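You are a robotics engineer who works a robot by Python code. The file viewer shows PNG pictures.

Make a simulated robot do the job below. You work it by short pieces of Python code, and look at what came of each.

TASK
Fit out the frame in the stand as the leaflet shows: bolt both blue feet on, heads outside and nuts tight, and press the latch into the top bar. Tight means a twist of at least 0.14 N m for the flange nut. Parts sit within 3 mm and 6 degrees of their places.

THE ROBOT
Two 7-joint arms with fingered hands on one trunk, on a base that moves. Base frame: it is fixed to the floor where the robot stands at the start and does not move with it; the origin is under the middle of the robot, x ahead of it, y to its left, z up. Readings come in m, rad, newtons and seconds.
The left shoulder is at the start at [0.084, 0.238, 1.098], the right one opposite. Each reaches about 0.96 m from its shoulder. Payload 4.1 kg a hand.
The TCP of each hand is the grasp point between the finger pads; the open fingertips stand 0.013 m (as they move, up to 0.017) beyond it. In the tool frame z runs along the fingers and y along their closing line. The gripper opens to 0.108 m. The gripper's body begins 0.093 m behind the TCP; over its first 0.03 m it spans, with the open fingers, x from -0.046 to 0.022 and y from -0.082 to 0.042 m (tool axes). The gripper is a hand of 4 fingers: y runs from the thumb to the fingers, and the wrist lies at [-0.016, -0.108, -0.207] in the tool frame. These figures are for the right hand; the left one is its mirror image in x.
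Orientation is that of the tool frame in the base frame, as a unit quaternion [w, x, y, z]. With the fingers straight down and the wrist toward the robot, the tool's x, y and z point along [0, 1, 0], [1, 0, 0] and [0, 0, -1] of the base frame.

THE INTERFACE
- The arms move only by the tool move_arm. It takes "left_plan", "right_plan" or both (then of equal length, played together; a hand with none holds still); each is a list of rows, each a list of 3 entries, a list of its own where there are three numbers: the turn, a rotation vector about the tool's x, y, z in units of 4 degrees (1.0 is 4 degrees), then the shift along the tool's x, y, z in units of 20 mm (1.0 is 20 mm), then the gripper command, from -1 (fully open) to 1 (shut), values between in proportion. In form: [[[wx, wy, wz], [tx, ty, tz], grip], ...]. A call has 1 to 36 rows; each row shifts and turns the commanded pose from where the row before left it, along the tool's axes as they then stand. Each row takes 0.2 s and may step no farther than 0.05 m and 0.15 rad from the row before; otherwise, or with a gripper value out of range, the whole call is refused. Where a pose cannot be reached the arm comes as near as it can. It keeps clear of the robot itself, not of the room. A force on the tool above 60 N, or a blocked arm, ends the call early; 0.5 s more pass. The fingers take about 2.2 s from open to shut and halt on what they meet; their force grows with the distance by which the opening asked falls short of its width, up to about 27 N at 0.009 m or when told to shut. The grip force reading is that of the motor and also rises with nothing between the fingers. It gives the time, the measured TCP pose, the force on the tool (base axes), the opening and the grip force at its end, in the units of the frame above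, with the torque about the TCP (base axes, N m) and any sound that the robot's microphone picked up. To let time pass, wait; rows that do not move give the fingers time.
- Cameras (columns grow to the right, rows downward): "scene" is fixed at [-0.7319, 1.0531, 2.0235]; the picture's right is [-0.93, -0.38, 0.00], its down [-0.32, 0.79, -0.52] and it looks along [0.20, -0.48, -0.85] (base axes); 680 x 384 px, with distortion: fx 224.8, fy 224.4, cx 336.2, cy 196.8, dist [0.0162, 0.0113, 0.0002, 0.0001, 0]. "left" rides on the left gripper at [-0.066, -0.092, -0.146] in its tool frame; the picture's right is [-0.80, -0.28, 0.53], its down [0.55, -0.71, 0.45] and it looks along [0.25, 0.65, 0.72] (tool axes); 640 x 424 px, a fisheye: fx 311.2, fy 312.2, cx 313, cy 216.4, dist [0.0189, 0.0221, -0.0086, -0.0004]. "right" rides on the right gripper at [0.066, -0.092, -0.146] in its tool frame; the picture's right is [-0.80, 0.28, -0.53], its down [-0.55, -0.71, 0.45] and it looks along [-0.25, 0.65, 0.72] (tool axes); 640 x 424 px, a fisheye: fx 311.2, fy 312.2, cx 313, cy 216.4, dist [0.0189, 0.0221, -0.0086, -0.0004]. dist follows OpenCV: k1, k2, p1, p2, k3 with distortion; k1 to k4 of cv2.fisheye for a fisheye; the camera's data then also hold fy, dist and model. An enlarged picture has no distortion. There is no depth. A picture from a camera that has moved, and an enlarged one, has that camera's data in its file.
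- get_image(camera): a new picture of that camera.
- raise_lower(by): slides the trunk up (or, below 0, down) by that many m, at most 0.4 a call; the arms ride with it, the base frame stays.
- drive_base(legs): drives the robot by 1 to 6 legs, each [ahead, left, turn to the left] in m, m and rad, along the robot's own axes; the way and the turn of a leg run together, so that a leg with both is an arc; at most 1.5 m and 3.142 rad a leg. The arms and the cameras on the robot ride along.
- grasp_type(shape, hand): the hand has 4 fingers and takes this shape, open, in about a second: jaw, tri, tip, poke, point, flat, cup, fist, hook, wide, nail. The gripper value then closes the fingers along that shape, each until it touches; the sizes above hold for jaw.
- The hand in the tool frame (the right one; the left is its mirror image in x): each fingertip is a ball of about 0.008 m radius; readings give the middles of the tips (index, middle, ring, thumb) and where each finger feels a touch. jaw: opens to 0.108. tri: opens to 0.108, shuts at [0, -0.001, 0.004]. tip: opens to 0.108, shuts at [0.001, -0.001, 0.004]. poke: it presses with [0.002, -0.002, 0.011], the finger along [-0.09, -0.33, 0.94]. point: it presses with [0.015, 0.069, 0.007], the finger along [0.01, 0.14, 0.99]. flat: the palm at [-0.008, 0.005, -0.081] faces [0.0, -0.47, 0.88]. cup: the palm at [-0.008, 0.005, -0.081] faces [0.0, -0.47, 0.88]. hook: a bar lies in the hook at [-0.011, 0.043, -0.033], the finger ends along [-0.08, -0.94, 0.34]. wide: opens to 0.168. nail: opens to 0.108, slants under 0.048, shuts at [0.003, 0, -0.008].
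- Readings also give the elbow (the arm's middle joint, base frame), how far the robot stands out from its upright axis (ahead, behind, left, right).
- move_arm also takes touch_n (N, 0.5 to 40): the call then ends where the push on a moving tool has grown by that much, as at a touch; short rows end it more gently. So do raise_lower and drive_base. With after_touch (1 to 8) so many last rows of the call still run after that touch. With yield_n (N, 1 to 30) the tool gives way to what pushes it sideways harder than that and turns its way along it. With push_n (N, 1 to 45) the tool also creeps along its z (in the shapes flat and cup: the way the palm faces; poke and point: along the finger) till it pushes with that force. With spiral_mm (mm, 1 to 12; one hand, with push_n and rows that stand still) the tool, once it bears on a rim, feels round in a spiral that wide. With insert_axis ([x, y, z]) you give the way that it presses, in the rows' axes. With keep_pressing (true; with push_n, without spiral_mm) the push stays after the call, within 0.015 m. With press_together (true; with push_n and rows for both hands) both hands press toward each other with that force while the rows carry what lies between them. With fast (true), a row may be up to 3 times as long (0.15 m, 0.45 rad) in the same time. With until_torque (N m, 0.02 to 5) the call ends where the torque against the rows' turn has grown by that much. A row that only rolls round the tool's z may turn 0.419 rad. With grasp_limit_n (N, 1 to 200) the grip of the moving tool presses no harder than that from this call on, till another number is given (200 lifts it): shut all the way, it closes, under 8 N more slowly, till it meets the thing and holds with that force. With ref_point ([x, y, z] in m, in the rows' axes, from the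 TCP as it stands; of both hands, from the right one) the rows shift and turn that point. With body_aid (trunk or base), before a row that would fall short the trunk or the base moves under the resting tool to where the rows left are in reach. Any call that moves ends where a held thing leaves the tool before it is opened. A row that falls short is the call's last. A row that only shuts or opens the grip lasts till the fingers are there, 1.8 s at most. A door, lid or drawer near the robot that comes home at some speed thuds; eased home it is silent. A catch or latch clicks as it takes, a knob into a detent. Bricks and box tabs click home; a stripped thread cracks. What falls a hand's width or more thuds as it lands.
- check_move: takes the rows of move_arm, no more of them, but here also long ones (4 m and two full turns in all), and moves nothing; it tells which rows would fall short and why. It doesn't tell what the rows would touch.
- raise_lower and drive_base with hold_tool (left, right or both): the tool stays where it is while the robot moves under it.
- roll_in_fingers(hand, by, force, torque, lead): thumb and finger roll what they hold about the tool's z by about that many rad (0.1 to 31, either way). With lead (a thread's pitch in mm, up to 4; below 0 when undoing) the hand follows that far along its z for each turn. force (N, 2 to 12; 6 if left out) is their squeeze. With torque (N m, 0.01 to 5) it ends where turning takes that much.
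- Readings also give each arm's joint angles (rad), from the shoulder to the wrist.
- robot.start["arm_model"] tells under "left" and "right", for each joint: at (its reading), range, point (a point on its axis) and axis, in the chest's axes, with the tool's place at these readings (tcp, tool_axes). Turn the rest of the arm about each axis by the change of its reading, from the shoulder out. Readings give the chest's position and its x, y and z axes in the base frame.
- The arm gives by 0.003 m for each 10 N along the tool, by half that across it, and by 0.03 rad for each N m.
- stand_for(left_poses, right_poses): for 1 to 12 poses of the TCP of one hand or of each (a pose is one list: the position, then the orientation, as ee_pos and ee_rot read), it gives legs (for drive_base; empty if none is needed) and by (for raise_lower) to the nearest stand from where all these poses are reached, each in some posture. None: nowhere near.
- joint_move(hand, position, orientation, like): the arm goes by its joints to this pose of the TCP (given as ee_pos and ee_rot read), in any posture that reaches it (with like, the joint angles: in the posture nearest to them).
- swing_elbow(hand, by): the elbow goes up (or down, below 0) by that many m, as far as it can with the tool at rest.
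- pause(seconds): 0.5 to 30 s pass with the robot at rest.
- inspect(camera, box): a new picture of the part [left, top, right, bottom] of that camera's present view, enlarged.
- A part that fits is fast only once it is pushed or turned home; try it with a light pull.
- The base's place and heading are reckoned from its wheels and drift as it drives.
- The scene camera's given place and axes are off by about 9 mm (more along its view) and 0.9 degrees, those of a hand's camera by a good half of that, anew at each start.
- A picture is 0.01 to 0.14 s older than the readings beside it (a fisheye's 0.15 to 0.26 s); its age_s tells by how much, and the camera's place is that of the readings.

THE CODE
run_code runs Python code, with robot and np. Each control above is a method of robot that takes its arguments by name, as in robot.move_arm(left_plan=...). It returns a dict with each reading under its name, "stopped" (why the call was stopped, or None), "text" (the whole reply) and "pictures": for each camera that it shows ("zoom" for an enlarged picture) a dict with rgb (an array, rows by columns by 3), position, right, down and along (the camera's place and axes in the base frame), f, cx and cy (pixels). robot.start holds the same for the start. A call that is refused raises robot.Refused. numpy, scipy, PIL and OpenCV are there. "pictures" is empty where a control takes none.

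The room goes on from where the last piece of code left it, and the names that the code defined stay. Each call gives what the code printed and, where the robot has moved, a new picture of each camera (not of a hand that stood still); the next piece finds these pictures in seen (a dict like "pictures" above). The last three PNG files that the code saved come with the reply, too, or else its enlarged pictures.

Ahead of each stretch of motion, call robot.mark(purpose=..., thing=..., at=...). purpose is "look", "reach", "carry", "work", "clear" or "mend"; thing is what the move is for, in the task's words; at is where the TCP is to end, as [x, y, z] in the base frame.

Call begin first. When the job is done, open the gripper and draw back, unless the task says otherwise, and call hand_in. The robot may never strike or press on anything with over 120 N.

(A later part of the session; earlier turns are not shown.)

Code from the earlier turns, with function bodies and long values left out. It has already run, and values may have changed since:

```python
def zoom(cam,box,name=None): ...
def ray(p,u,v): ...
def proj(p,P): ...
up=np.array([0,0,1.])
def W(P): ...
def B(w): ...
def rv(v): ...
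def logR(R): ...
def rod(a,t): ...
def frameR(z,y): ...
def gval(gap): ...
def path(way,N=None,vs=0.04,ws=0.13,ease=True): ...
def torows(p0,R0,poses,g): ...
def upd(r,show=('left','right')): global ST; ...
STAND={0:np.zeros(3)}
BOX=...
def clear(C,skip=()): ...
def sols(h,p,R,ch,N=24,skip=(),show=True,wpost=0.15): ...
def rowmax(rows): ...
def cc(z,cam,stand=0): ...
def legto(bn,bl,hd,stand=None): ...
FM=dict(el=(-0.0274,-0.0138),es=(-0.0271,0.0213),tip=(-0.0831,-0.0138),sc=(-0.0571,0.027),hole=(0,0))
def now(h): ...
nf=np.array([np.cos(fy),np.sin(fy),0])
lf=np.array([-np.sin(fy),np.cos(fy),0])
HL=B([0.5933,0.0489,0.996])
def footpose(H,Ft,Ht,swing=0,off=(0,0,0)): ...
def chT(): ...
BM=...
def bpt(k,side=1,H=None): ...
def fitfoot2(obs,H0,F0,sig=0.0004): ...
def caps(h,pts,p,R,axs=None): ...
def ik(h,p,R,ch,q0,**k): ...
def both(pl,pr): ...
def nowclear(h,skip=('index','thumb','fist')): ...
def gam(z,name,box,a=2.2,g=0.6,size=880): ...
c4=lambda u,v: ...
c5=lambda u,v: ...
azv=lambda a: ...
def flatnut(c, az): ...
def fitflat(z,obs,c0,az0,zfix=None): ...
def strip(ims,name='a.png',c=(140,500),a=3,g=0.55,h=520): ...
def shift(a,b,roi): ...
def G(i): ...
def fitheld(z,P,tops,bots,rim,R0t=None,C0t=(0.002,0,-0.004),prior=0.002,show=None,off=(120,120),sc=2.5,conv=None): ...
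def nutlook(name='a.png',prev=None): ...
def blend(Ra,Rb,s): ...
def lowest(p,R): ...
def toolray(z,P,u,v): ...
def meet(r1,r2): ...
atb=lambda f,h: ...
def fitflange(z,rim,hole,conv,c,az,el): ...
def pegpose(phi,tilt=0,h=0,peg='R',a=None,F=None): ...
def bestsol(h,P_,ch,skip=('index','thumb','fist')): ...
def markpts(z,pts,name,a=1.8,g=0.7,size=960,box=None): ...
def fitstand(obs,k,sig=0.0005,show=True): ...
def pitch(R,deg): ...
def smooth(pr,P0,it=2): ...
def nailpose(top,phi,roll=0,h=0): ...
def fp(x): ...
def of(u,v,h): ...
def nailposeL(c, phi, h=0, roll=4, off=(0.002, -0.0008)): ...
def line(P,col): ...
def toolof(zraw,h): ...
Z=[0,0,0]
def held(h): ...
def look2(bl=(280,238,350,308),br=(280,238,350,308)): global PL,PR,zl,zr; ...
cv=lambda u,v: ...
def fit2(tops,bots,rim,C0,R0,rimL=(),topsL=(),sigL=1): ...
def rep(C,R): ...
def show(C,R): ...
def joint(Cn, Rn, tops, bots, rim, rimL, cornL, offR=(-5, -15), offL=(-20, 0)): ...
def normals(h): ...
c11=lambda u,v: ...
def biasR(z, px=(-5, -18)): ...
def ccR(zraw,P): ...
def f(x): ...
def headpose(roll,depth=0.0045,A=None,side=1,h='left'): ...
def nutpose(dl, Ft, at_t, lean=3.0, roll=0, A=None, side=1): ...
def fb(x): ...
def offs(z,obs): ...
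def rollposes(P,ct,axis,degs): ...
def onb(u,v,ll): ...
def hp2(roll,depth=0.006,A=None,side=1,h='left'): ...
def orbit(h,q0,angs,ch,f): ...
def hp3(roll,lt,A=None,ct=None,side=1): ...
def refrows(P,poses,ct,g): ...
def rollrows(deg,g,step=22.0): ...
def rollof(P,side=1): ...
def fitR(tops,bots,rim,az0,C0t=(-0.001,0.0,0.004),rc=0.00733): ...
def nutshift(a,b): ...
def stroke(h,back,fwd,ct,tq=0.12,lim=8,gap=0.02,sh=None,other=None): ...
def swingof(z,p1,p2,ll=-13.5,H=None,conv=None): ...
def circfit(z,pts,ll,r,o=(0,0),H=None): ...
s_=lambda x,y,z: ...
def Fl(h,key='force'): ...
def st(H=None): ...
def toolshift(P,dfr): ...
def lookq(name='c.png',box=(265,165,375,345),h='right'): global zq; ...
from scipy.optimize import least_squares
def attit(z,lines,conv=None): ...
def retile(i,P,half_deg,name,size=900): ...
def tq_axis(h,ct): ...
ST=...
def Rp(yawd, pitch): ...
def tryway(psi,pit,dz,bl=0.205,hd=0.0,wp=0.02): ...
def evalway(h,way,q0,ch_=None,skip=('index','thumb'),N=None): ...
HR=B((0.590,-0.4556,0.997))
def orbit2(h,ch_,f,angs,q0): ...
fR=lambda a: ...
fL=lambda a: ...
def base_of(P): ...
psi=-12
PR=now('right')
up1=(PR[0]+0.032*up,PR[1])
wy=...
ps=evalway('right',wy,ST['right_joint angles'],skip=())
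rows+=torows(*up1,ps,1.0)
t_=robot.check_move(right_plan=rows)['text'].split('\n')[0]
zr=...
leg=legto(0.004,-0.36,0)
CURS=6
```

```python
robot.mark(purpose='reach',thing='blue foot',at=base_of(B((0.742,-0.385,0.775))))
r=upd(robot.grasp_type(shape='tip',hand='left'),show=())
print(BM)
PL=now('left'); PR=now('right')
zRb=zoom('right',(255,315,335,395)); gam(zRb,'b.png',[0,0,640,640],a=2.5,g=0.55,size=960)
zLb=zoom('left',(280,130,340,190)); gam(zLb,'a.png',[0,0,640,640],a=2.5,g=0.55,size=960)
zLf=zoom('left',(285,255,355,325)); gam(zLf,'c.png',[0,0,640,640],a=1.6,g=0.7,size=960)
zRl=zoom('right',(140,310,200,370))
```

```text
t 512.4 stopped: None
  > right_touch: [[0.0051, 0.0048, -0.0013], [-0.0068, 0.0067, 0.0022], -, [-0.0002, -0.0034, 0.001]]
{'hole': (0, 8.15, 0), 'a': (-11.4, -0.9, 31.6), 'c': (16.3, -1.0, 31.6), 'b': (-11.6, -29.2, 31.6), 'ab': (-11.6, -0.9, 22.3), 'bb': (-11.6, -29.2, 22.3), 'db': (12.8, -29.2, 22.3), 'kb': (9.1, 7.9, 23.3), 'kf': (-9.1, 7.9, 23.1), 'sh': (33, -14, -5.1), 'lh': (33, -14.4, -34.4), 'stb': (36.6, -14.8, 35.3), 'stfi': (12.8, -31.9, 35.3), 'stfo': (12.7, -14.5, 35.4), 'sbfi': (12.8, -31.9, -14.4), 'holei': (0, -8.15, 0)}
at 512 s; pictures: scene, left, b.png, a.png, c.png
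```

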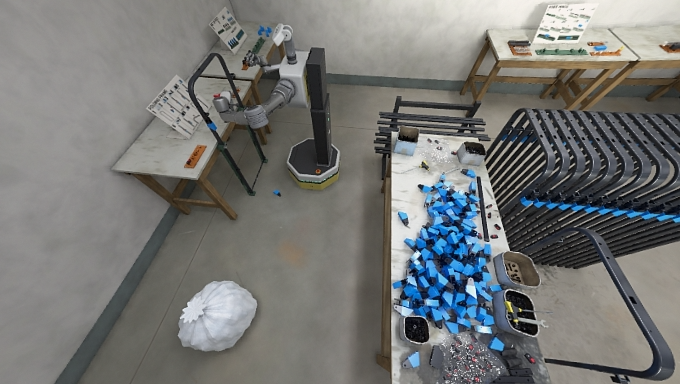

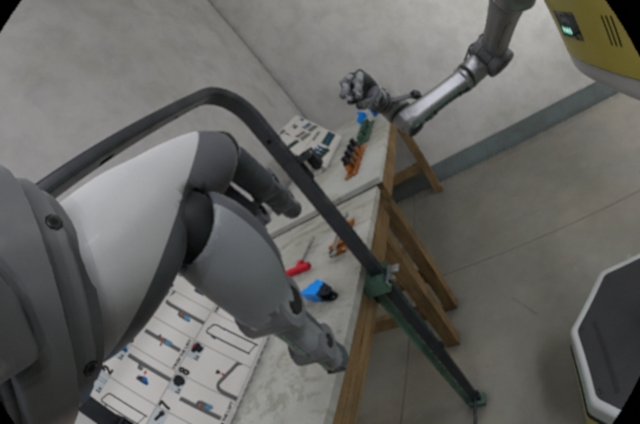

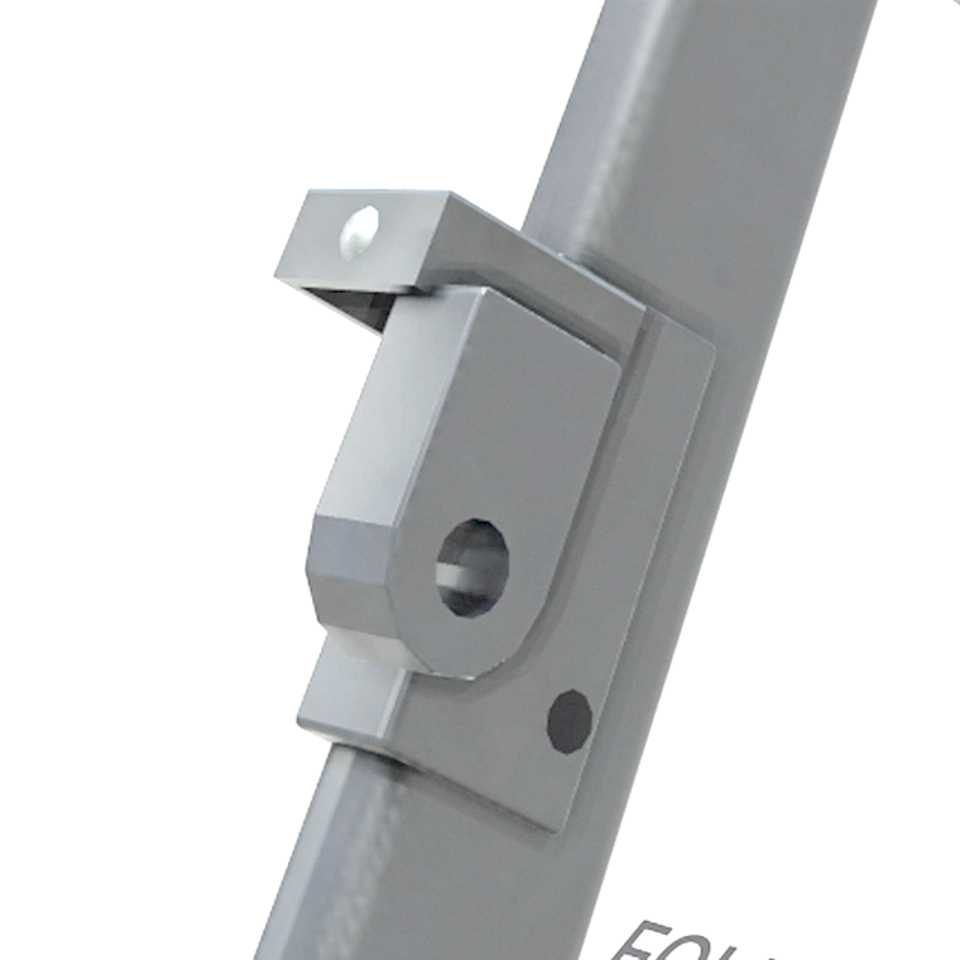

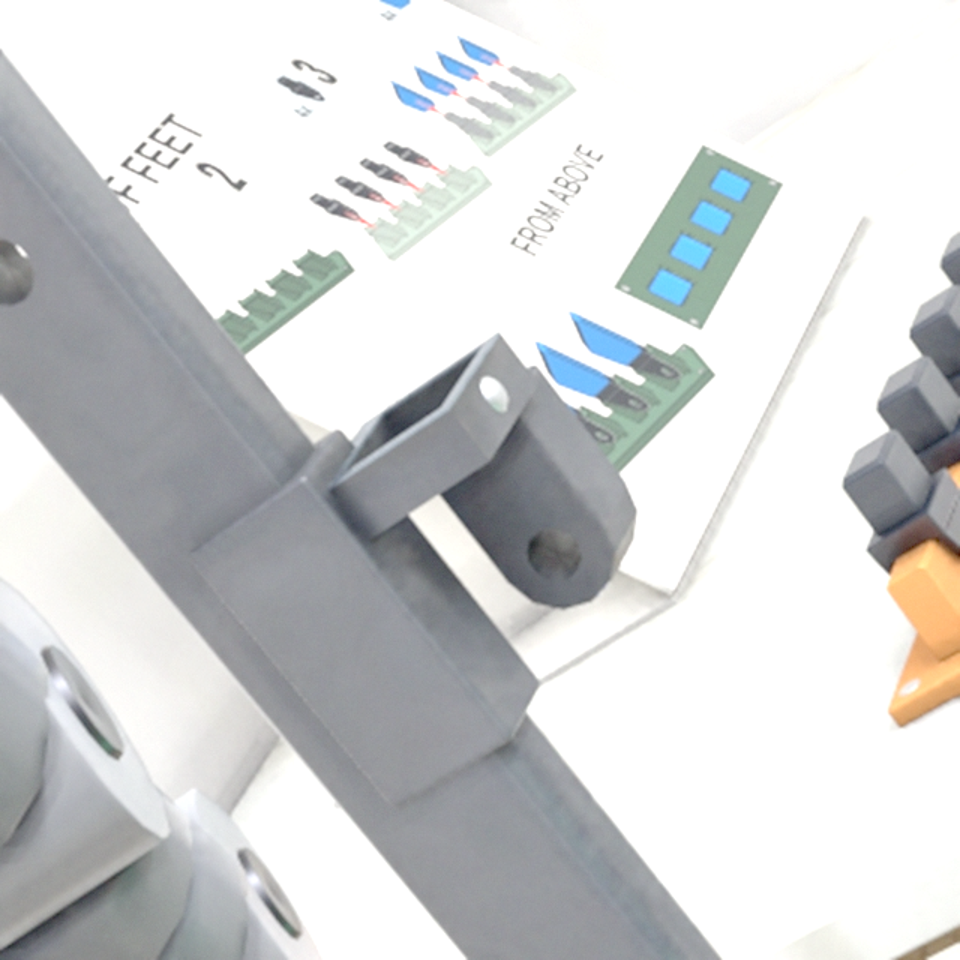

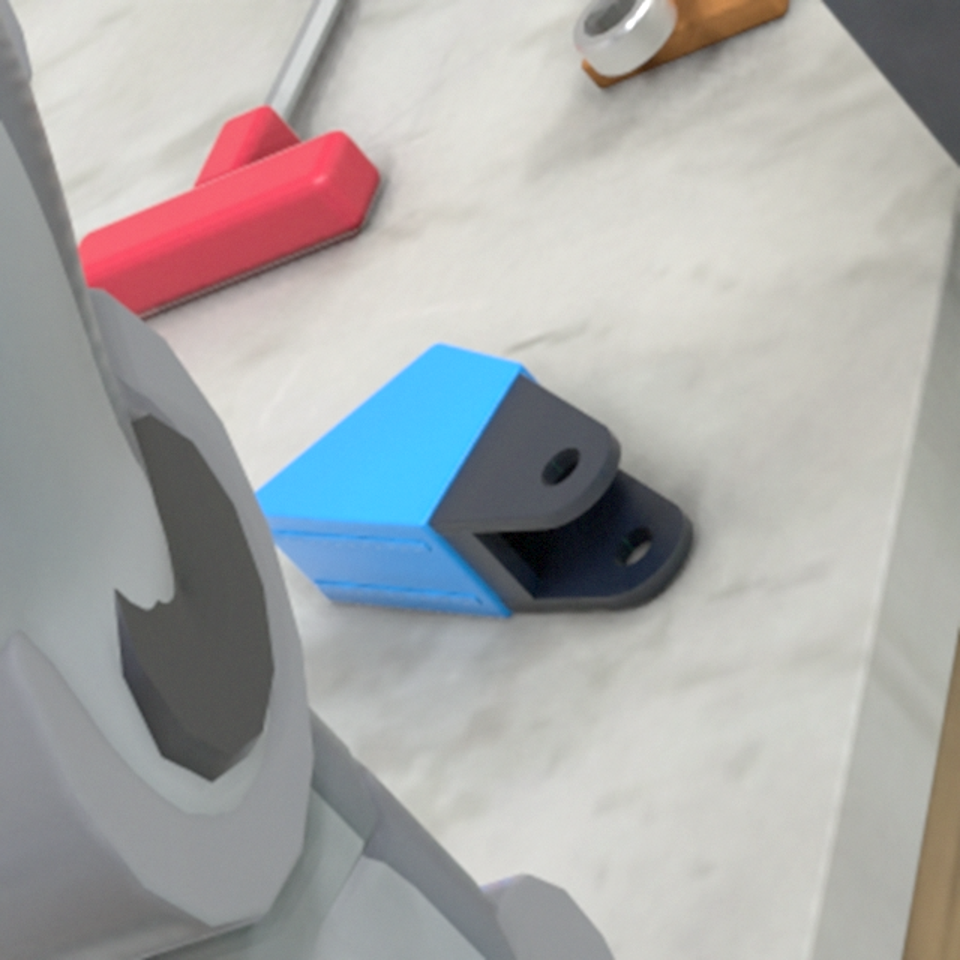

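```python
gam(zRl,'c.png',[0,0,640,640],a=2.5,g=0.55,size=960)
oR={'hole':(473,568),'a':(450,190),'b':(310,189),'ab':(414,286),'bb':(274,276),'c':(645,306),'kf':(486,287),'kb':(617,360),'sh':(569,721),'stb':(717,347),'sbfi':(297,722)}
oL={'holei':(554,552),'a':(499,335),'b':(445,415),'bb':(489,461),'db':(372,537),'stfi':(304,478),'sbfi':(512,738),'stfo':(341,430)}
F1h=B((0.7032,-0.373,0.787)); u1=azv(158.5); v1=azv(248.5)
fp=lambda k:F1h+FM[k][0]*u1+FM[k][1]*v1
oF={'hole':(561,466),'el':(429,522),'es':(521,368),'sc':(440,345)}
obs=[(zRb,'right',bpt(k,-1),*cv(*p),1) for k,p in oR.items()]+[(zLb,'left',bpt(k,-1),*cv(*p),2) for k,p in oL.items()]+[(zLf,'left',fp(k),*cv(*p),3) for k,p in oF.items()]
S6=fitstand(obs,6); print(STAND[6])
```

```text
stand [ 0.0184  0.0017 -0.0276] res mm [0.4 0.5 0.2 0.6 0.3 0.2 0.2 0.3 0.5 1.  0.6 1.6 2.3 2.4 2.2 2.7 1.8 2.2 2.2 1.4 2.1 1.4 2.3]
[ 0.0154  0.0074 -0.0216]
at 512 s; pictures: c.png
```

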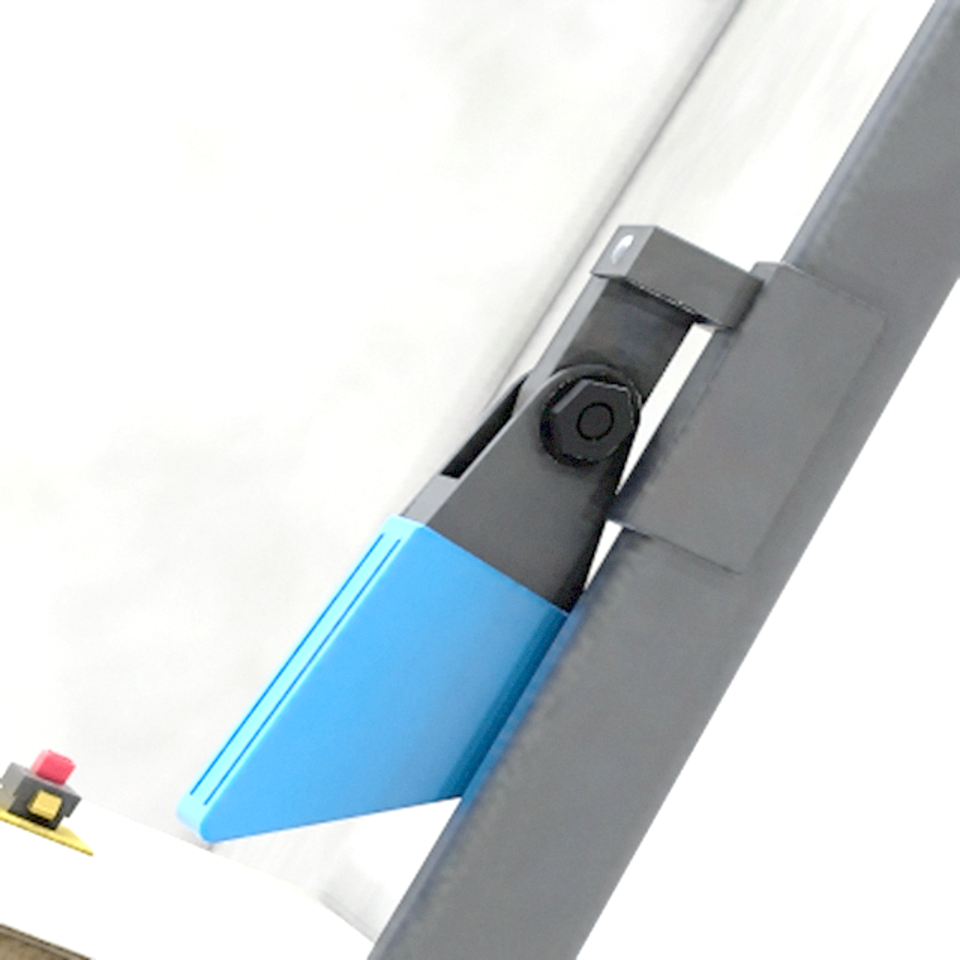

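```python
oRl={'b':(655,226),'a':(620,227),'bb':(623,277),'db':(728,328),'stfi':(779,263),'sbfi':(623,523)}
obs2=obs+[(zRl,'right',bpt(k,1,HL),*cv(*p),3) for k,p in oRl.items()]
STAND[6]=fitstand(obs2,6); ch=chT(); print(W(ch[0]))
PL=now('left'); PR=now('right'); print(W(PL[0]),W(PR[0]))
zc=cc(zLf,'left',6)
for k,p in oF.items(): o,d=ray(zc,*cv(*p)); print(k,W(o+d*(0.787-o[2])/d[2]).round(4),W(fp(k)).round(4))
BOX['footL']=([0.569,0.036,0.91],[0.622,0.063,1.005])
Gf=F1h-0.041*u1+0.005*v1; Gf[2]=0.778; yaz=-111.5+0
wyL=[PL,(B((0.56,-0.20,0.96)),Rp(-85,20)),(B((0.69,-0.33,0.88)),Rp(-103,8)),(Gf+0.05*up,Rp(yaz,0)),(Gf,Rp(yaz,0))]
ps=evalway('left',wyL,ST['left_joint angles'])
print(robot.check_move(left_plan=torows(*PL,ps,0))['text'].split('\n')[0])
```

```text
stand [ 0.0186  0.0022 -0.0283] res mm [0.4 0.5 0.2 0.6 0.3 0.2 0.2 0.3 0.6 1.  0.6 1.6 2.3 2.4 2.2 2.7 1.8 2.2 2.2 1.4 2.1 1.4 2.3 0.7 0.9 0.4 1.3 0.5 0.2]
[ 0.0066 -0.3546  1.1088]
[ 0.4551 -0.0952  1.0277] [ 0.4989 -0.5911  1.0313]
hole [ 0.7016 -0.371   0.787 ] [ 0.7032 -0.373   0.787 ]
el [ 0.7305 -0.368   0.787 ] [ 0.7338 -0.3702  0.787 ]
es [ 0.7191 -0.4005  0.787 ] [ 0.7206 -0.4028  0.787 ]
sc [ 0.7432 -0.4155  0.787 ] [ 0.7464 -0.419   0.787 ]
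left 16 err 0.032 margin 0.03 [ 1.52  0.16 -2.54  0.36  0.36  1.3   1.19] clear (np.float64(-0.024), 'wrist', 'legL') 5 qend [ 1.52  0.16 -2.54  0.36  0.36  1.3   1.19] elbow [ 0.47 -0.18  1.07]
left hand would fall short: row 15, 16 (row 15: joint 3 at its end (1 is at the shoulder); short by 0.01 m and 0.0 rad; the last pose is in reach with the trunk moved by -0.05 m; with body_aid the robot looks for a place from which the rows are in reach)
at 512 s; pictures: scene
```

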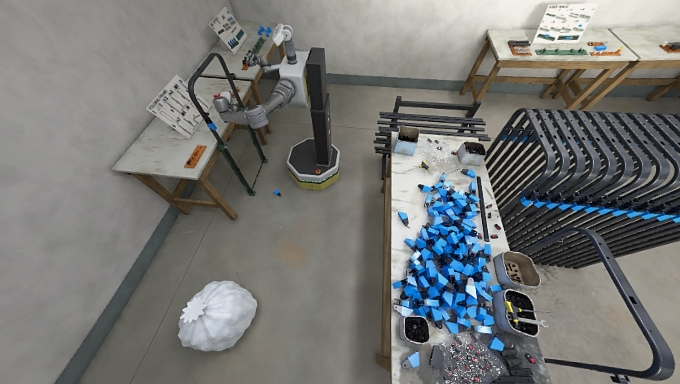

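```python
F1=B((0.7020,-0.3715,0.787)); Gf=F1-0.041*u1+0.005*v1; Gf[2]=0.774
yaz=-107; Rg=Rp(yaz,0)@rod(np.array([0,1.,0]),np.radians(13)); print(W(Rg[:,2]).round(2))
tgF=Gf-Rg@np.array([-0.0005,0,0.0035])
wyL=[PL,(B((0.50,-0.21,0.985)),Rp(-80,24)),(B((0.60,-0.325,0.92)),Rp(-92,12)@rod(np.array([0,1.,0]),np.radians(6))),(tgF-0.055*Rg[:,2],Rg),(tgF,Rg)]
ps=evalway('left',wyL,ST['left_joint angles'],skip=())
print(robot.check_move(left_plan=torows(*PL,ps,0))['text'].split('\n')[0]); print(both(ps,[PR]*len(ps)))
```

```text
[ 0.22 -0.07 -0.97]
left 16 err 0.000 margin 0.39 [ 0.47  1.72 -0.63  2.12 -0.38  0.66  1.77] clear (np.float64(0.007), 'elbow', 'loopL') 10 qend [ 1.29  0.37 -1.35  0.65 -0.95  1.05  1.45] elbow [ 0.47 -0.1   1.03]
every row is in reach
(np.float64(0.26), 'palm', 'thumb', 10)
at 512 s; pictures: scene
```

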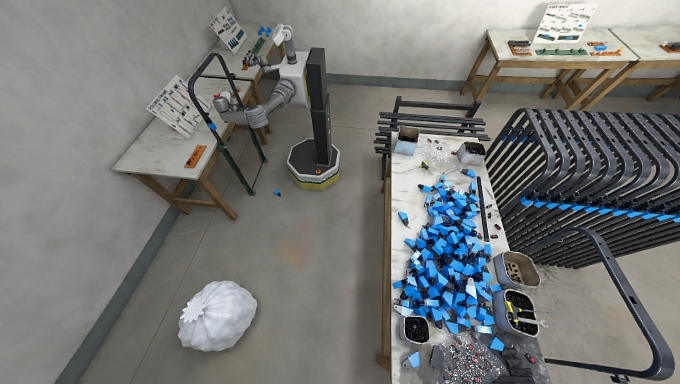

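```python
ry=lambda a:rod(np.array([0,1.,0]),np.radians(a))
for w2,w3 in [((0.48,-0.25,0.98),(0.58,-0.345,0.92)),((0.47,-0.27,0.97),(0.56,-0.35,0.90))]:
  for y2,y3 in ((-72,-80),(-65,-72)):
    wyL=[PL,(B(w2),Rp(y2,18)),(B(w3),Rp(y3,4)@ry(6)),(B((0.68,-0.365,0.855)),Rp(-97,0)@ry(11)),(tgF-0.045*Rg[:,2],Rg),(tgF,Rg)]
    ps=evalway('left',wyL,ST['left_joint angles'],skip=())
```

```text
left 17 err 0.000 margin 0.27 [ 1.33  1.09 -1.27  1.88 -1.31  0.69  2.73] clear (np.float64(0.015), 'palm', 'legR') 12 qend [ 1.28  0.36 -1.3   0.65 -1.01  1.07  1.46] elbow [ 0.46 -0.1   1.02]
left 17 err 0.014 margin 0.03 [ 1.3   1.32 -1.25  2.11 -1.39  0.54  2.97] clear (np.float64(0.015), 'palm', 'legR') 12 qend [ 1.28  0.36 -1.3   0.65 -1.01  1.06  1.46] elbow [ 0.46 -0.1   1.02]
left 18 err 0.000 margin 0.18 [ 1.32  1.14 -1.29  1.99 -1.36  0.61  2.82] clear (np.float64(0.014), 'palm', 'legR') 13 qend [ 1.28  0.36 -1.3   0.65 -1.01  1.06  1.46] elbow [ 0.46 -0.1   1.02]
left 18 err 0.055 margin 0.03 [ 1.33  1.38 -1.31  2.19 -1.42  0.44  2.97] clear (np.float64(0.014), 'palm', 'legR') 13 qend [ 1.29  0.37 -1.35  0.65 -0.96  1.05  1.46] elbow [ 0.47 -0.1   1.03]
at 512 s; pictures: none, as the robot has not moved
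```

```python
wyL=[PL,(B((0.48,-0.245,0.98)),Rp(-77,18)),(B((0.575,-0.338,0.92)),Rp(-85,4)@ry(6)),(B((0.685,-0.352,0.858)),Rp(-99,0)@ry(11)),(tgF-0.045*Rg[:,2],Rg)]
ps=evalway('left',wyL,ST['left_joint angles'],skip=())
rows=torows(*PL,ps,gval(0.062)); t_=robot.check_move(left_plan=rows)['text'].split('\n')[0]; print(t_,rowmax(rows))
if 'short' not in t_:
    robot.mark(purpose='reach',thing='blue foot',at=base_of(tgF))
    r=upd(robot.move_arm(left_plan=rows),show=('left',)); print(nowclear('left',()))
    PL=now('left'); pic=robot.get_image(camera='left')['pictures']['left']; u,v=proj(cc(pic,'left',CURS),[Gf])[0]; print(u,v)
    zl=zoom('left',(u-75,v-75,u+75,v+75)); gam(zl,'a.png',[0,0,640,640],a=1.4,g=0.75,size=960)
```

```text
left 16 err 0.000 margin 0.37 [ 0.47  1.75 -0.64  2.14 -0.36  0.64  1.76] clear (np.float64(0.017), 'elbow', 'loopL') 12 qend [ 1.32  0.44 -1.29  0.79 -1.03  1.07  1.57] elbow [ 0.47 -0.07  1.05]
every row is in reach (np.float64(0.07121412502138556), np.float64(0.033290768582088855))
t 516.9 stopped: None
left W [ 0.7193 -0.3664  0.8228] F(W) [-0.0475  0.2185 -0.1   ] T(W) [-0.0072  0.0122  0.01  ] gap 0.0641 gf 0.0 elbowW [ 0.4537 -0.0501  1.0466] q [1.312, 0.456, -1.26, 0.829, -1.065, 1.073, 1.595]
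  > right_touch: [[0.0048, 0.0058, 0.0005], [-0.0068, 0.0063, 0.0022], -, [0.0001, -0.0027, 0.0013]]
  > left joints allow a turn about the tool's z of: [0.524, -0.698]
(np.float64(0.04), 'palm', 'legR')
348.83413481913067 292.63194661655695
at 517 s; pictures: scene, left, a.png
```

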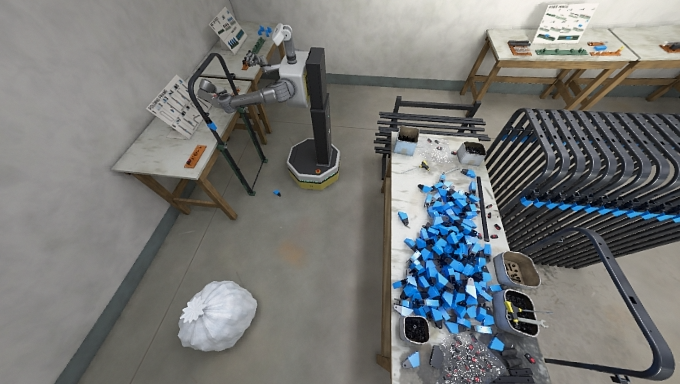

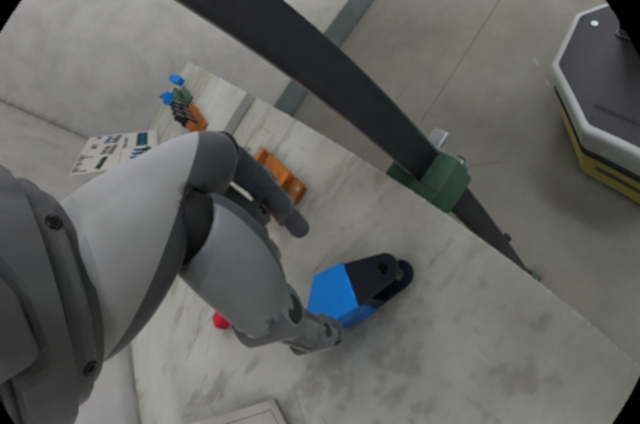

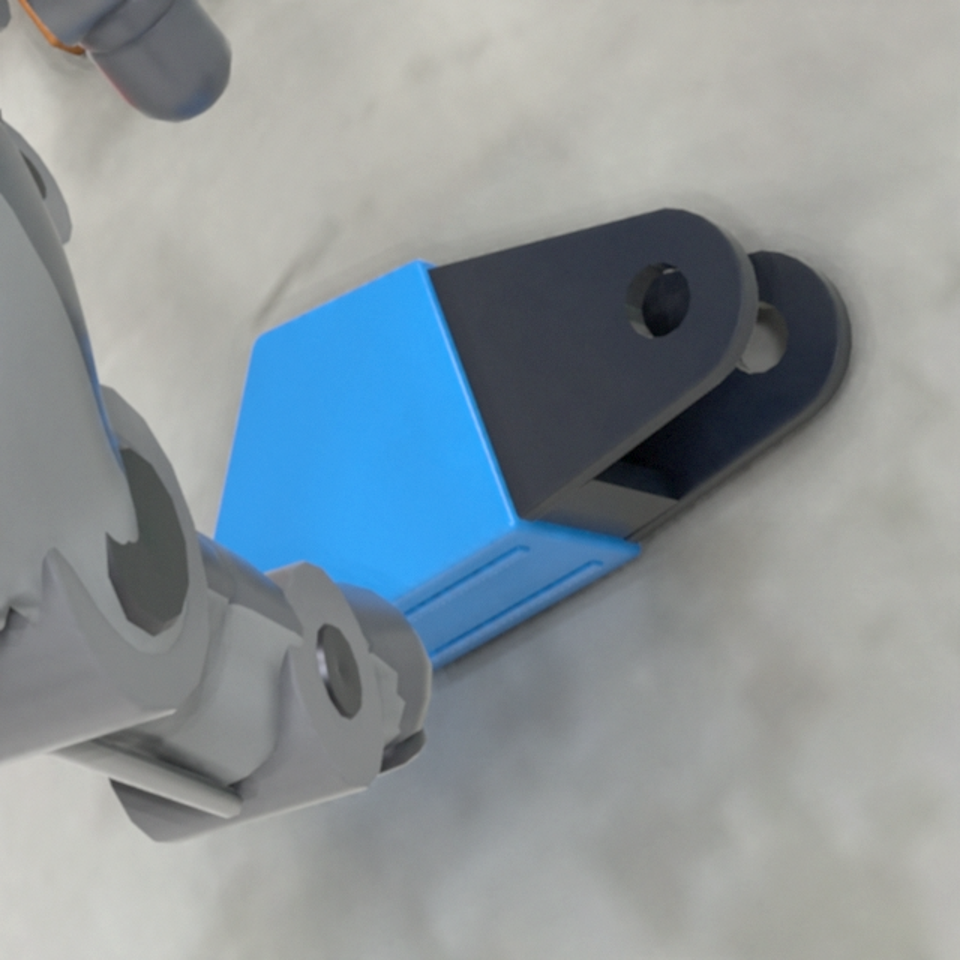

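```python
zc=cc(zl,'left',6); P={}
for k,p,zz in (('hole',(657,301),0.7865),('el',(516,520),0.787),('es',(421,261),0.787),('sc',(255,338),0.787),('elb',(641,547),0.761)):
    o,d=ray(zc,*cv(*p)); P[k]=o+d*(zz-o[2])/d[2]; print(k,W(P[k]).round(4))
A_=np.array([FM[k] for k in ('hole','el','es','sc')]); Bm=np.array([W(P[k])[:2] for k in ('hole','el','es','sc')])
f=lambda x:(x[:2]+A_@np.array([[np.cos(x[2]),np.sin(x[2])],[-np.sin(x[2]),np.cos(x[2])]])-Bm).ravel()
s=least_squares(f,[0.70,-0.37,2.77]); print(s.x[:2].round(4),np.degrees(s.x[2]).round(1),(s.fun*1000).round(1))
F1=B((*s.x[:2],0.787)); u1=azv(np.degrees(s.x[2])); v1=azv(np.degrees(s.x[2])+90)
Gf=F1-0.041*u1+0.005*v1; Gf[2]=0.774; Rg=Rp(np.degrees(s.x[2])+90+4.5,0)@ry(13); tgF=Gf-Rg@np.array([-0.0005,0,0.0035]); print(W(tgF), (Rg.T@(tgF-PL[0])*1000).round(1))
if np.linalg.norm((Rg.T@(tgF-PL[0]))[:2])<0.008:
    ps=smooth(path([PL,(tgF-0.025*Rg[:,2],Rg),(tgF,Rg)],N=5),PL,1)
    r=upd(robot.move_arm(left_plan=torows(*PL,ps,[gval(x) for x in (0.06,0.057,0.054,0.052,0.05)])+[[Z,Z,1.0]]*3,grasp_limit_n=10),show=('left',))
    PL=now('left'); zl=zoom('left',(260,170,440,350)); gam(zl,'a.png',[0,0,640,640],a=1.4,g=0.75,size=960)
```

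```text
hole [ 0.7043 -0.3725  0.7865]
el [ 0.7339 -0.3696  0.787 ]
es [ 0.7217 -0.4026  0.787 ]
sc [ 0.7466 -0.418   0.787 ]
elb [ 0.7341 -0.3699  0.761 ]
[ 0.7038 -0.3725] 158.7 [-0.6  0.   0.4  0.  -0.4  0.4  0.5 -0.4]
[ 0.7399 -0.392   0.7775] [ 1.4 -1.  46.8]
t 519.8 stopped: None
left W [ 0.7314 -0.3689  0.7781] F(W) [ 0.1482  0.5814 -0.1   ] T(W) [0.0245 0.0557 0.02  ] gap 0.0349 gf 9.8 elbowW [ 0.4493 -0.0743  1.0249] q [1.272, 0.379, -1.267, 0.693, -1.052, 1.058, 1.496]
  > left_touch: [[-0.0001, 0.0194, 0.0051], -, -, [0.0012, -0.0202, 0.0032]]
  > right_touch: [[0.0049, 0.005, 0.0002], [-0.0075, 0.006, 0.0023], -, [0.0, -0.0029, 0.0001]]
  > left joints allow a turn about the tool's z of: [0.349, -0.698]
at 520 s; pictures: scene, left, a.png
```

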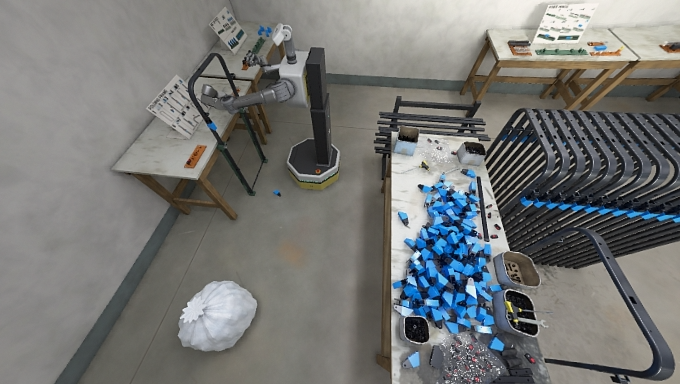

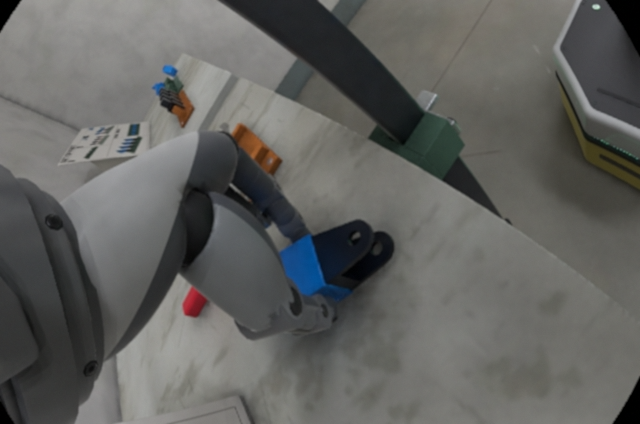

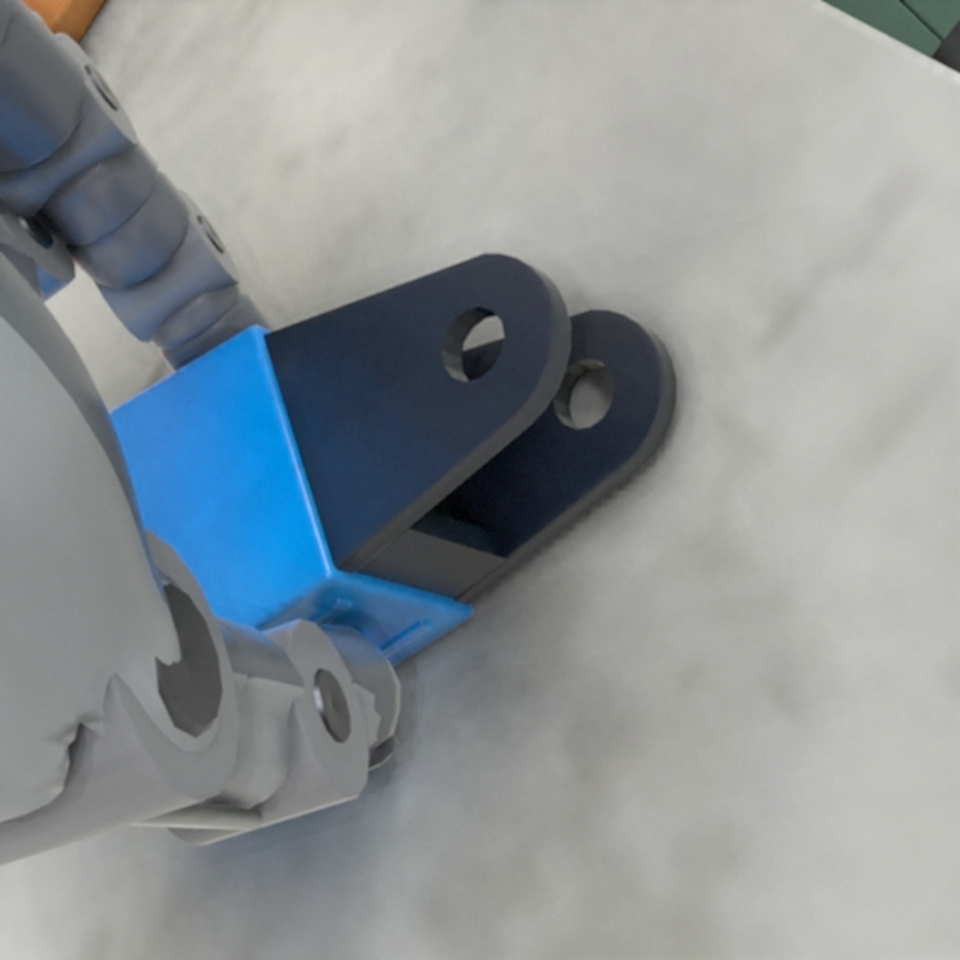

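```python
zc=cc(zl,'left',6)
F0=np.stack([u1,v1,up],1); H0=F1-0.013*up
PF={'holeT':(0,0,0.0125),'holeB':(0,0,-0.0093),'el':(*FM['el'],0.013),'es':(*FM['es'],0.013),'elb':(*FM['el'],-0.013)}
ob={'holeT':(473,344),'holeB':(584,394),'el':(334,571),'es':(258,325),'elb':(473,608)}
Hh,Ff=fitfoot2([(zc,*cv(*p),np.array(PF[k])) for k,p in ob.items()],H0,F0)
print(W(Hh),W(H0),np.degrees(logR(Ff@F0.T)).round(1))
Ht1=PL[1].T@(H0-PL[0]); Ft1=PL[1].T@F0; print((Ht1*1000).round(1),(PL[1].T@(Hh-PL[0])*1000).round(1))
SW=54
ud=np.sin(np.radians(SW))*nf+np.cos(np.radians(SW))*up
Pm=footpose(HR,Ft1,Ht1,SW); Ppre=(Pm[0]-0.036*ud,Pm[1]); print(W(Pm[0]),W(Ppre[0]),[W(Pm[1][:,i]).round(2) for i in range(3)])
R0=PL[1]; R1=Pm[1]; print(np.degrees(np.linalg.norm(logR(R0.T@R1))))
wyL=[PL,(PL[0]+0.03*up,R0),(B((0.675,-0.352,0.865)),blend(R0,R1,0.15)),(B((0.56,-0.35,0.915)),blend(R0,R1,0.55)),(B((0.515,-0.41,0.945)),blend(R0,R1,0.92)),Ppre]
psL=evalway('left',wyL,ST['left_joint angles'],skip=())
print(robot.check_move(left_plan=torows(*PL,psL,1.0))['text'].split('\n')[0])
```

```text
res mm [0.18 0.32 0.35 0.34 0.21]
[ 0.7044 -0.3732  0.7731] [ 0.7038 -0.3725  0.774 ] [-0.4 -0.3  0.5]
[-40.3  -8.1  -4.8] [-39.7  -7.6  -3.7]
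[ 0.5598 -0.4508  0.9691] [ 0.5307 -0.4506  0.9479] [array([-0.83,  0.24, -0.51]), array([ 0.52, -0.01, -0.85]), array([-0.2 , -0.97, -0.12])]
169.3188223031012
left 26 err 0.013 margin 0.03 [ 1.35  0.89 -1.5   1.49 -0.72  0.76  2.97] clear (np.float64(0.003), 'elbow', 'loopL') 8 qend [ 1.38  0.91 -1.54  2.21  0.97 -0.43  2.97] elbow [0.42 0.08 1.12]
every row is in reach
at 520 s; pictures: scene
```

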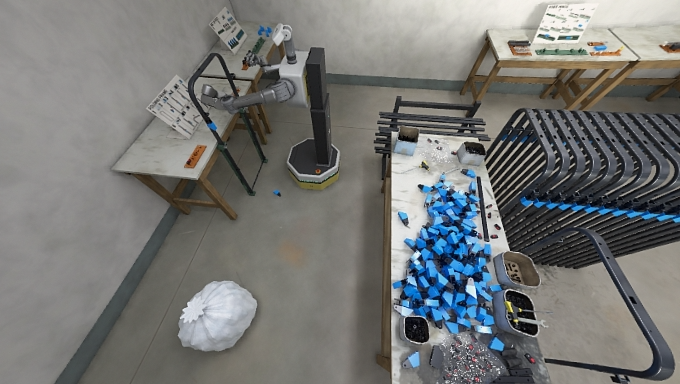

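```python
for sw in (40,48,54):
    P_=footpose(HR,Ft1,Ht1,sw); print(sw); sols('left',*P_,ch,N=30,skip=('index','thumb','fist'))
def trace(h,ps,q0,skip=(),every=2,ch_=None):
    q=np.array(q0)
    for i,(p,R) in enumerate(ps):
        q,e,pts=ik(h,p,R,ch_ or ch,q,it=8,wpost=0.02)
        if i%every==0 or i==len(ps)-1: c=clear(caps(h,pts,p,R),skip); print(i,W(p).round(2),q.round(2),'e%.3f'%e,'elb',W(pts[3]).round(2),'wr',W(pts[5]).round(2),float(c[0]),c[1],c[2])
trace('left',psL,ST['left_joint angles'])
```

```text
40
    [ 1.23  0.84 -1.2   1.79 -1.66  0.55 -1.03] m 0.72 elbow [0.42 0.07 1.07] (np.float64(0.024), 'palm', 'legR')
    [ 1.68  0.87 -1.9   1.83 -1.    0.02 -1.43] m 0.67 elbow [0.43 0.04 1.21] (np.float64(0.024), 'palm', 'legR')
    [ 1.92  0.77 -2.04  1.81 -1.96 -0.07 -0.25] m 0.52 elbow [ 0.43 -0.01  1.28] (np.float64(0.024), 'palm', 'legR')
    [ 1.62  0.89 -1.91  2.   -0.05 -0.15 -2.44] m 0.52 elbow [0.43 0.05 1.19] (np.float64(0.024), 'palm', 'legR')
48
    [ 1.18  0.81 -1.13  1.76 -1.55  0.67 -1.06] m 0.75 elbow [0.42 0.07 1.06] (np.float64(0.026), 'palm', 'legR')
    [ 1.52  0.88 -1.64  1.78 -1.17  0.29 -1.23] m 0.73 elbow [0.43 0.06 1.17] (np.float64(0.026), 'palm', 'legR')
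    [ 2.06  0.69 -2.19  1.79 -2.12 -0.22  0.14] m 0.37 elbow [ 0.42 -0.06  1.32] (np.float64(0.026), 'palm', 'legR')
    [ 1.03  0.76 -1.01  2.15  1.11 -0.84  2.58] m 0.36 elbow [0.41 0.07 1.  ] (np.float64(0.026), 'palm', 'legR')
54
    [ 1.21  0.82 -1.17  1.74 -1.42  0.68 -1.08] m 0.77 elbow [0.42 0.07 1.07] (np.float64(0.028), 'palm', 'legR')
    [ 0.72  0.3  -0.46  2.11  1.08 -1.5   2.33] m 0.41 elbow [ 0.36 -0.05  0.85] (np.float64(0.028), 'palm', 'legR')
    [ 1.02  0.73 -0.94  2.13  1.24 -0.92  2.56] m 0.38 elbow [0.41 0.06 0.99] (np.float64(0.028), 'palm', 'legR')
    [ 2.11  0.65 -2.24  1.77 -2.23 -0.29  0.37] m 0.33 elbow [ 0.42 -0.07  1.34] (np.float64(0.028), 'palm', 'legR')
0 [ 0.74 -0.39  0.8 ] [ 1.29  0.39 -1.28  0.7  -1.04  1.07  1.51] e0.000 elb [ 0.47 -0.09  1.03] wr [ 0.74 -0.28  1.  ] 0.043 index table
2 [ 0.71 -0.37  0.83] [ 1.31  0.5  -1.29  0.87 -1.01  1.07  1.78] e0.000 elb [ 0.46 -0.05  1.05] wr [ 0.72 -0.26  1.04] 0.042 index legR
4 [ 0.68 -0.35  0.86] [ 1.32  0.63 -1.31  1.05 -0.97  1.05  2.07] e0.000 elb [ 0.46 -0.01  1.07] wr [ 0.7  -0.23  1.06] 0.014 elbow loopL
6 [ 0.65 -0.35  0.88] [ 1.32  0.69 -1.33  1.15 -0.91  1.01  2.32] e0.000 elb [0.45 0.02 1.08] wr [ 0.69 -0.22  1.06] 0.006 elbow loopL
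8 [ 0.63 -0.35  0.89] [ 1.31  0.75 -1.36  1.25 -0.87  0.95  2.56] e0.000 elb [0.44 0.04 1.08] wr [ 0.67 -0.21  1.06] 0.003 elbow loopL
10 [ 0.6  -0.35  0.9 ] [ 1.31  0.81 -1.4   1.36 -0.82  0.88  2.8 ] e0.000 elb [0.43 0.06 1.09] wr [ 0.65 -0.19  1.06] 0.008 elbow loopL
12 [ 0.58 -0.35  0.91] [ 1.35  0.89 -1.5   1.49 -0.72  0.76  2.97] e0.008 elb [0.42 0.08 1.11] wr [ 0.63 -0.18  1.06] 0.021 fore loopL
14 [ 0.56 -0.35  0.92] [ 1.52  0.95 -1.81  1.65 -0.38  0.55  2.97] e0.007 elb [0.42 0.08 1.17] wr [ 0.6  -0.17  1.06] 0.041 fore loopL
16 [ 0.55 -0.37  0.92] [ 1.63  0.96 -1.99  1.79 -0.07  0.4   2.97] e0.002 elb [0.41 0.08 1.2 ] wr [ 0.58 -0.18  1.05] 0.053 index legR
18 [ 0.54 -0.38  0.93] [ 1.69  0.96 -2.07  1.92  0.19  0.27  2.97] e0.000 elb [0.41 0.07 1.22] wr [ 0.56 -0.18  1.05] 0.05 index legR
20 [ 0.53 -0.39  0.94] [ 1.7   0.98 -2.07  2.05  0.44  0.12  2.97] e0.000 elb [0.41 0.08 1.22] wr [ 0.54 -0.19  1.05] 0.051 index legR
22 [ 0.52 -0.41  0.94] [ 1.64  0.99 -1.95  2.17  0.69 -0.06  2.97] e0.000 elb [0.41 0.09 1.21] wr [ 0.51 -0.2   1.05] 0.053 index legR
24 [ 0.53 -0.44  0.95] [ 1.45  0.95 -1.65  2.22  0.92 -0.33  2.97] e0.000 elb [0.42 0.09 1.15] wr [ 0.5  -0.23  1.06] 0.04 index legR
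25 [ 0.53 -0.45  0.95] [ 1.38  0.91 -1.54  2.21  0.97 -0.43  2.97] e0.000 elb [0.42 0.08 1.12] wr [ 0.5  -0.25  1.06] 0.032 index legR
at 520 s; pictures: none, as the robot has not moved
```

```python
w_=logR(R0.T@R1); ang=np.linalg.norm(w_); w2=-w_/ang*(2*np.pi-ang)
bl2=lambda s:R0@rv(w2*s)
wyL=[PL,(PL[0]+0.03*up,R0),(B((0.69,-0.35,0.855)),bl2(0.10)),(B((0.615,-0.335,0.89)),bl2(0.33)),(B((0.555,-0.35,0.915)),bl2(0.62)),(B((0.52,-0.41,0.94)),bl2(0.92)),Ppre]
psL=evalway('left',wyL,ST['left_joint angles'],skip=())
trace('left',psL,ST['left_joint angles'])
print(robot.check_move(left_plan=torows(*PL,psL,1.0))['text'].split('\n')[0])
```

```text
left 29 err 0.000 margin 0.51 [ 1.19  1.02 -1.24  2.   -1.65  0.65  0.2 ] clear (np.float64(0.015), 'elbow', 'loopL') 4 qend [ 1.2   0.84 -1.21  1.83 -1.51  0.62 -0.98] elbow [0.42 0.08 1.06]
0 [ 0.74 -0.39  0.8 ] [ 1.29  0.39 -1.28  0.7  -1.04  1.07  1.51] e0.000 elb [ 0.47 -0.09  1.03] wr [ 0.74 -0.28  1.  ] 0.043 index table
2 [ 0.71 -0.37  0.84] [ 1.31  0.57 -1.29  1.03 -1.11  1.01  1.51] e0.000 elb [ 0.46 -0.02  1.06] wr [ 0.7  -0.26  1.04] 0.026 palm legR
4 [ 0.68 -0.35  0.86] [ 1.31  0.71 -1.29  1.29 -1.18  0.95  1.44] e0.000 elb [0.45 0.02 1.08] wr [ 0.65 -0.24  1.07] 0.015 elbow loopL
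6 [ 0.65 -0.34  0.87] [ 1.3   0.79 -1.29  1.47 -1.27  0.89  1.33] e0.000 elb [0.44 0.05 1.09] wr [ 0.61 -0.23  1.07] 0.022 elbow loopL
8 [ 0.63 -0.34  0.88] [ 1.3   0.86 -1.29  1.63 -1.35  0.85  1.21] e0.000 elb [0.42 0.07 1.1 ] wr [ 0.57 -0.22  1.08] 0.036 elbow loopL
10 [ 0.61 -0.34  0.89] [ 1.29  0.92 -1.28  1.75 -1.43  0.8   1.07] e0.000 elb [0.41 0.09 1.1 ] wr [ 0.54 -0.21  1.08] 0.05 elbow loopL
12 [ 0.59 -0.34  0.9 ] [ 1.27  0.95 -1.28  1.84 -1.51  0.77  0.92] e0.000 elb [0.4 0.1 1.1] wr [ 0.51 -0.21  1.07] 0.06 elbow loopL
14 [ 0.58 -0.34  0.9 ] [ 1.25  0.98 -1.27  1.91 -1.57  0.73  0.74] e0.000 elb [0.4  0.12 1.1 ] wr [ 0.49 -0.2   1.07] 0.069 elbow loopL
16 [ 0.56 -0.35  0.91] [ 1.22  1.01 -1.26  1.97 -1.62  0.7   0.54] e0.000 elb [0.39 0.13 1.1 ] wr [ 0.48 -0.19  1.06] 0.077 elbow loopL
18 [ 0.55 -0.36  0.92] [ 1.2   1.02 -1.25  2.   -1.64  0.67  0.32] e0.000 elb [0.38 0.13 1.09] wr [ 0.47 -0.19  1.06] 0.08 elbow footL
20 [ 0.54 -0.37  0.92] [ 1.18  1.01 -1.24  2.   -1.65  0.64  0.08] e0.000 elb [0.38 0.13 1.09] wr [ 0.46 -0.19  1.05] 0.077 elbow footL
22 [ 0.53 -0.39  0.93] [ 1.18  0.99 -1.24  1.99 -1.64  0.61 -0.19] e0.000 elb [0.39 0.12 1.08] wr [ 0.47 -0.2   1.05] 0.073 elbow footL
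24 [ 0.53 -0.4   0.94] [ 1.17  0.97 -1.23  1.97 -1.6   0.6  -0.46] e0.000 elb [0.39 0.12 1.08] wr [ 0.47 -0.2   1.05] 0.067 elbow footL
26 [ 0.52 -0.42  0.94] [ 1.18  0.91 -1.22  1.91 -1.56  0.6  -0.75] e0.000 elb [0.4  0.1  1.07] wr [ 0.48 -0.22  1.05] 0.056 elbow footL
28 [ 0.53 -0.45  0.95] [ 1.2   0.84 -1.21  1.83 -1.51  0.62 -0.98] e0.000 elb [0.42 0.08 1.06] wr [ 0.5  -0.25  1.06] 0.032 index legR
every row is in reach
at 520 s; pictures: scene
```

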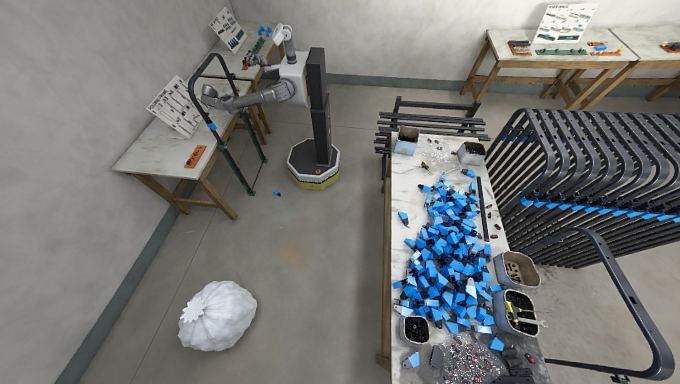

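```python
cor=[np.array([FM[k][0],FM[k][1],w]) for k in ('el','es','tip','sc') for w in (-0.013,0.013)]+[np.array([0.011*np.cos(a),0.011*np.sin(a),w]) for a in np.linspace(-1.5,1.5,5) for w in (-0.013,0.013)]
def footclear(ps,Ft,Ht):
    out=[]
    for p,R in ps:
        X=np.array([W(p+R@(Ht+Ft@c)) for c in cor]); out.append(min(np.linalg.norm(np.maximum(0,np.maximum(np.array(BOX[b][0])-X,X-np.array(BOX[b][1]))),axis=1).min() for b in ('legR','loopR','table')))
    return np.round(out,3)
print(footclear(psL,Ft1,Ht1))
PR=now('right'); RB=frameR(lf,up); tR=(HR-0.085*lf-0.004*nf,RB)
N_=len(psL); psR=[PR]*(N_-12)+path([PR,tR],N=12)
rl=torows(*PL,psL,1.0); rr=torows(*PR,psR,1.0); print(rowmax(rl),rowmax(rr),both(psL,psR))
t_=robot.check_move(left_plan=rl,right_plan=rr)['text'].split('\n')[0]; print(t_)
if 'short' not in t_ and footclear(psL,Ft1,Ht1)[2:].min()>0.02:
    robot.mark(purpose='carry',thing='blue foot',at=base_of(Pm[0]))
    r=upd(robot.move_arm(left_plan=rl,right_plan=rr))
    look2((290,160,450,320),(210,215,370,375))
```

```text
[0.018 0.036 0.051 0.063 0.057 0.053 0.054 0.055 0.057 0.056 0.052 0.048 0.044 0.04  0.039 0.043 0.051 0.061 0.068 0.063 0.059 0.054 0.046 0.038 0.034 0.033
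 0.034 0.034 0.032]
(np.float64(0.12268418676907619), np.float64(0.028741768573504384)) (np.float64(0.0169316261891044), np.float64(0.009763145049785968)) (np.float64(0.12), 'index', 'thumb', 28)
every row is in reach
t 526.3 stopped: None
left W [ 0.5224 -0.4317  0.9484] F(W) [ 0.3401  0.1197 -0.2   ] T(W) [0.   0.   0.03] gap 0.0348 gf 9.4 elbowW [0.3986 0.0942 1.0643] q [1.187, 0.841, -1.197, 1.85, -1.525, 0.625, -0.967]
right W [ 0.5824 -0.5223  0.996 ] F(W) [0.1748 1.0906 0.3   ] T(W) [ 0.012 -0.034 -0.01 ] gap 0.0027 gf 5.9 elbowW [ 0.2747 -0.828   0.8799] q [0.49, 0.787, -0.6, 1.47, 0.072, 1.236, 1.213]
  > left_touch: [[0.0004, 0.0194, 0.0052], -, -, [0.0005, -0.0207, 0.0035]]
  > right_touch: [-, [-0.0056, 0.0082, -0.0008], -, [0.0021, -0.0006, 0.001]]
  > left joints allow a turn about the tool's z of: [3.665, -6.283]
  > right joints allow a turn about the tool's z of: [2.094, -5.061]
at 526 s; pictures: scene, right, left, a.png, b.png
```

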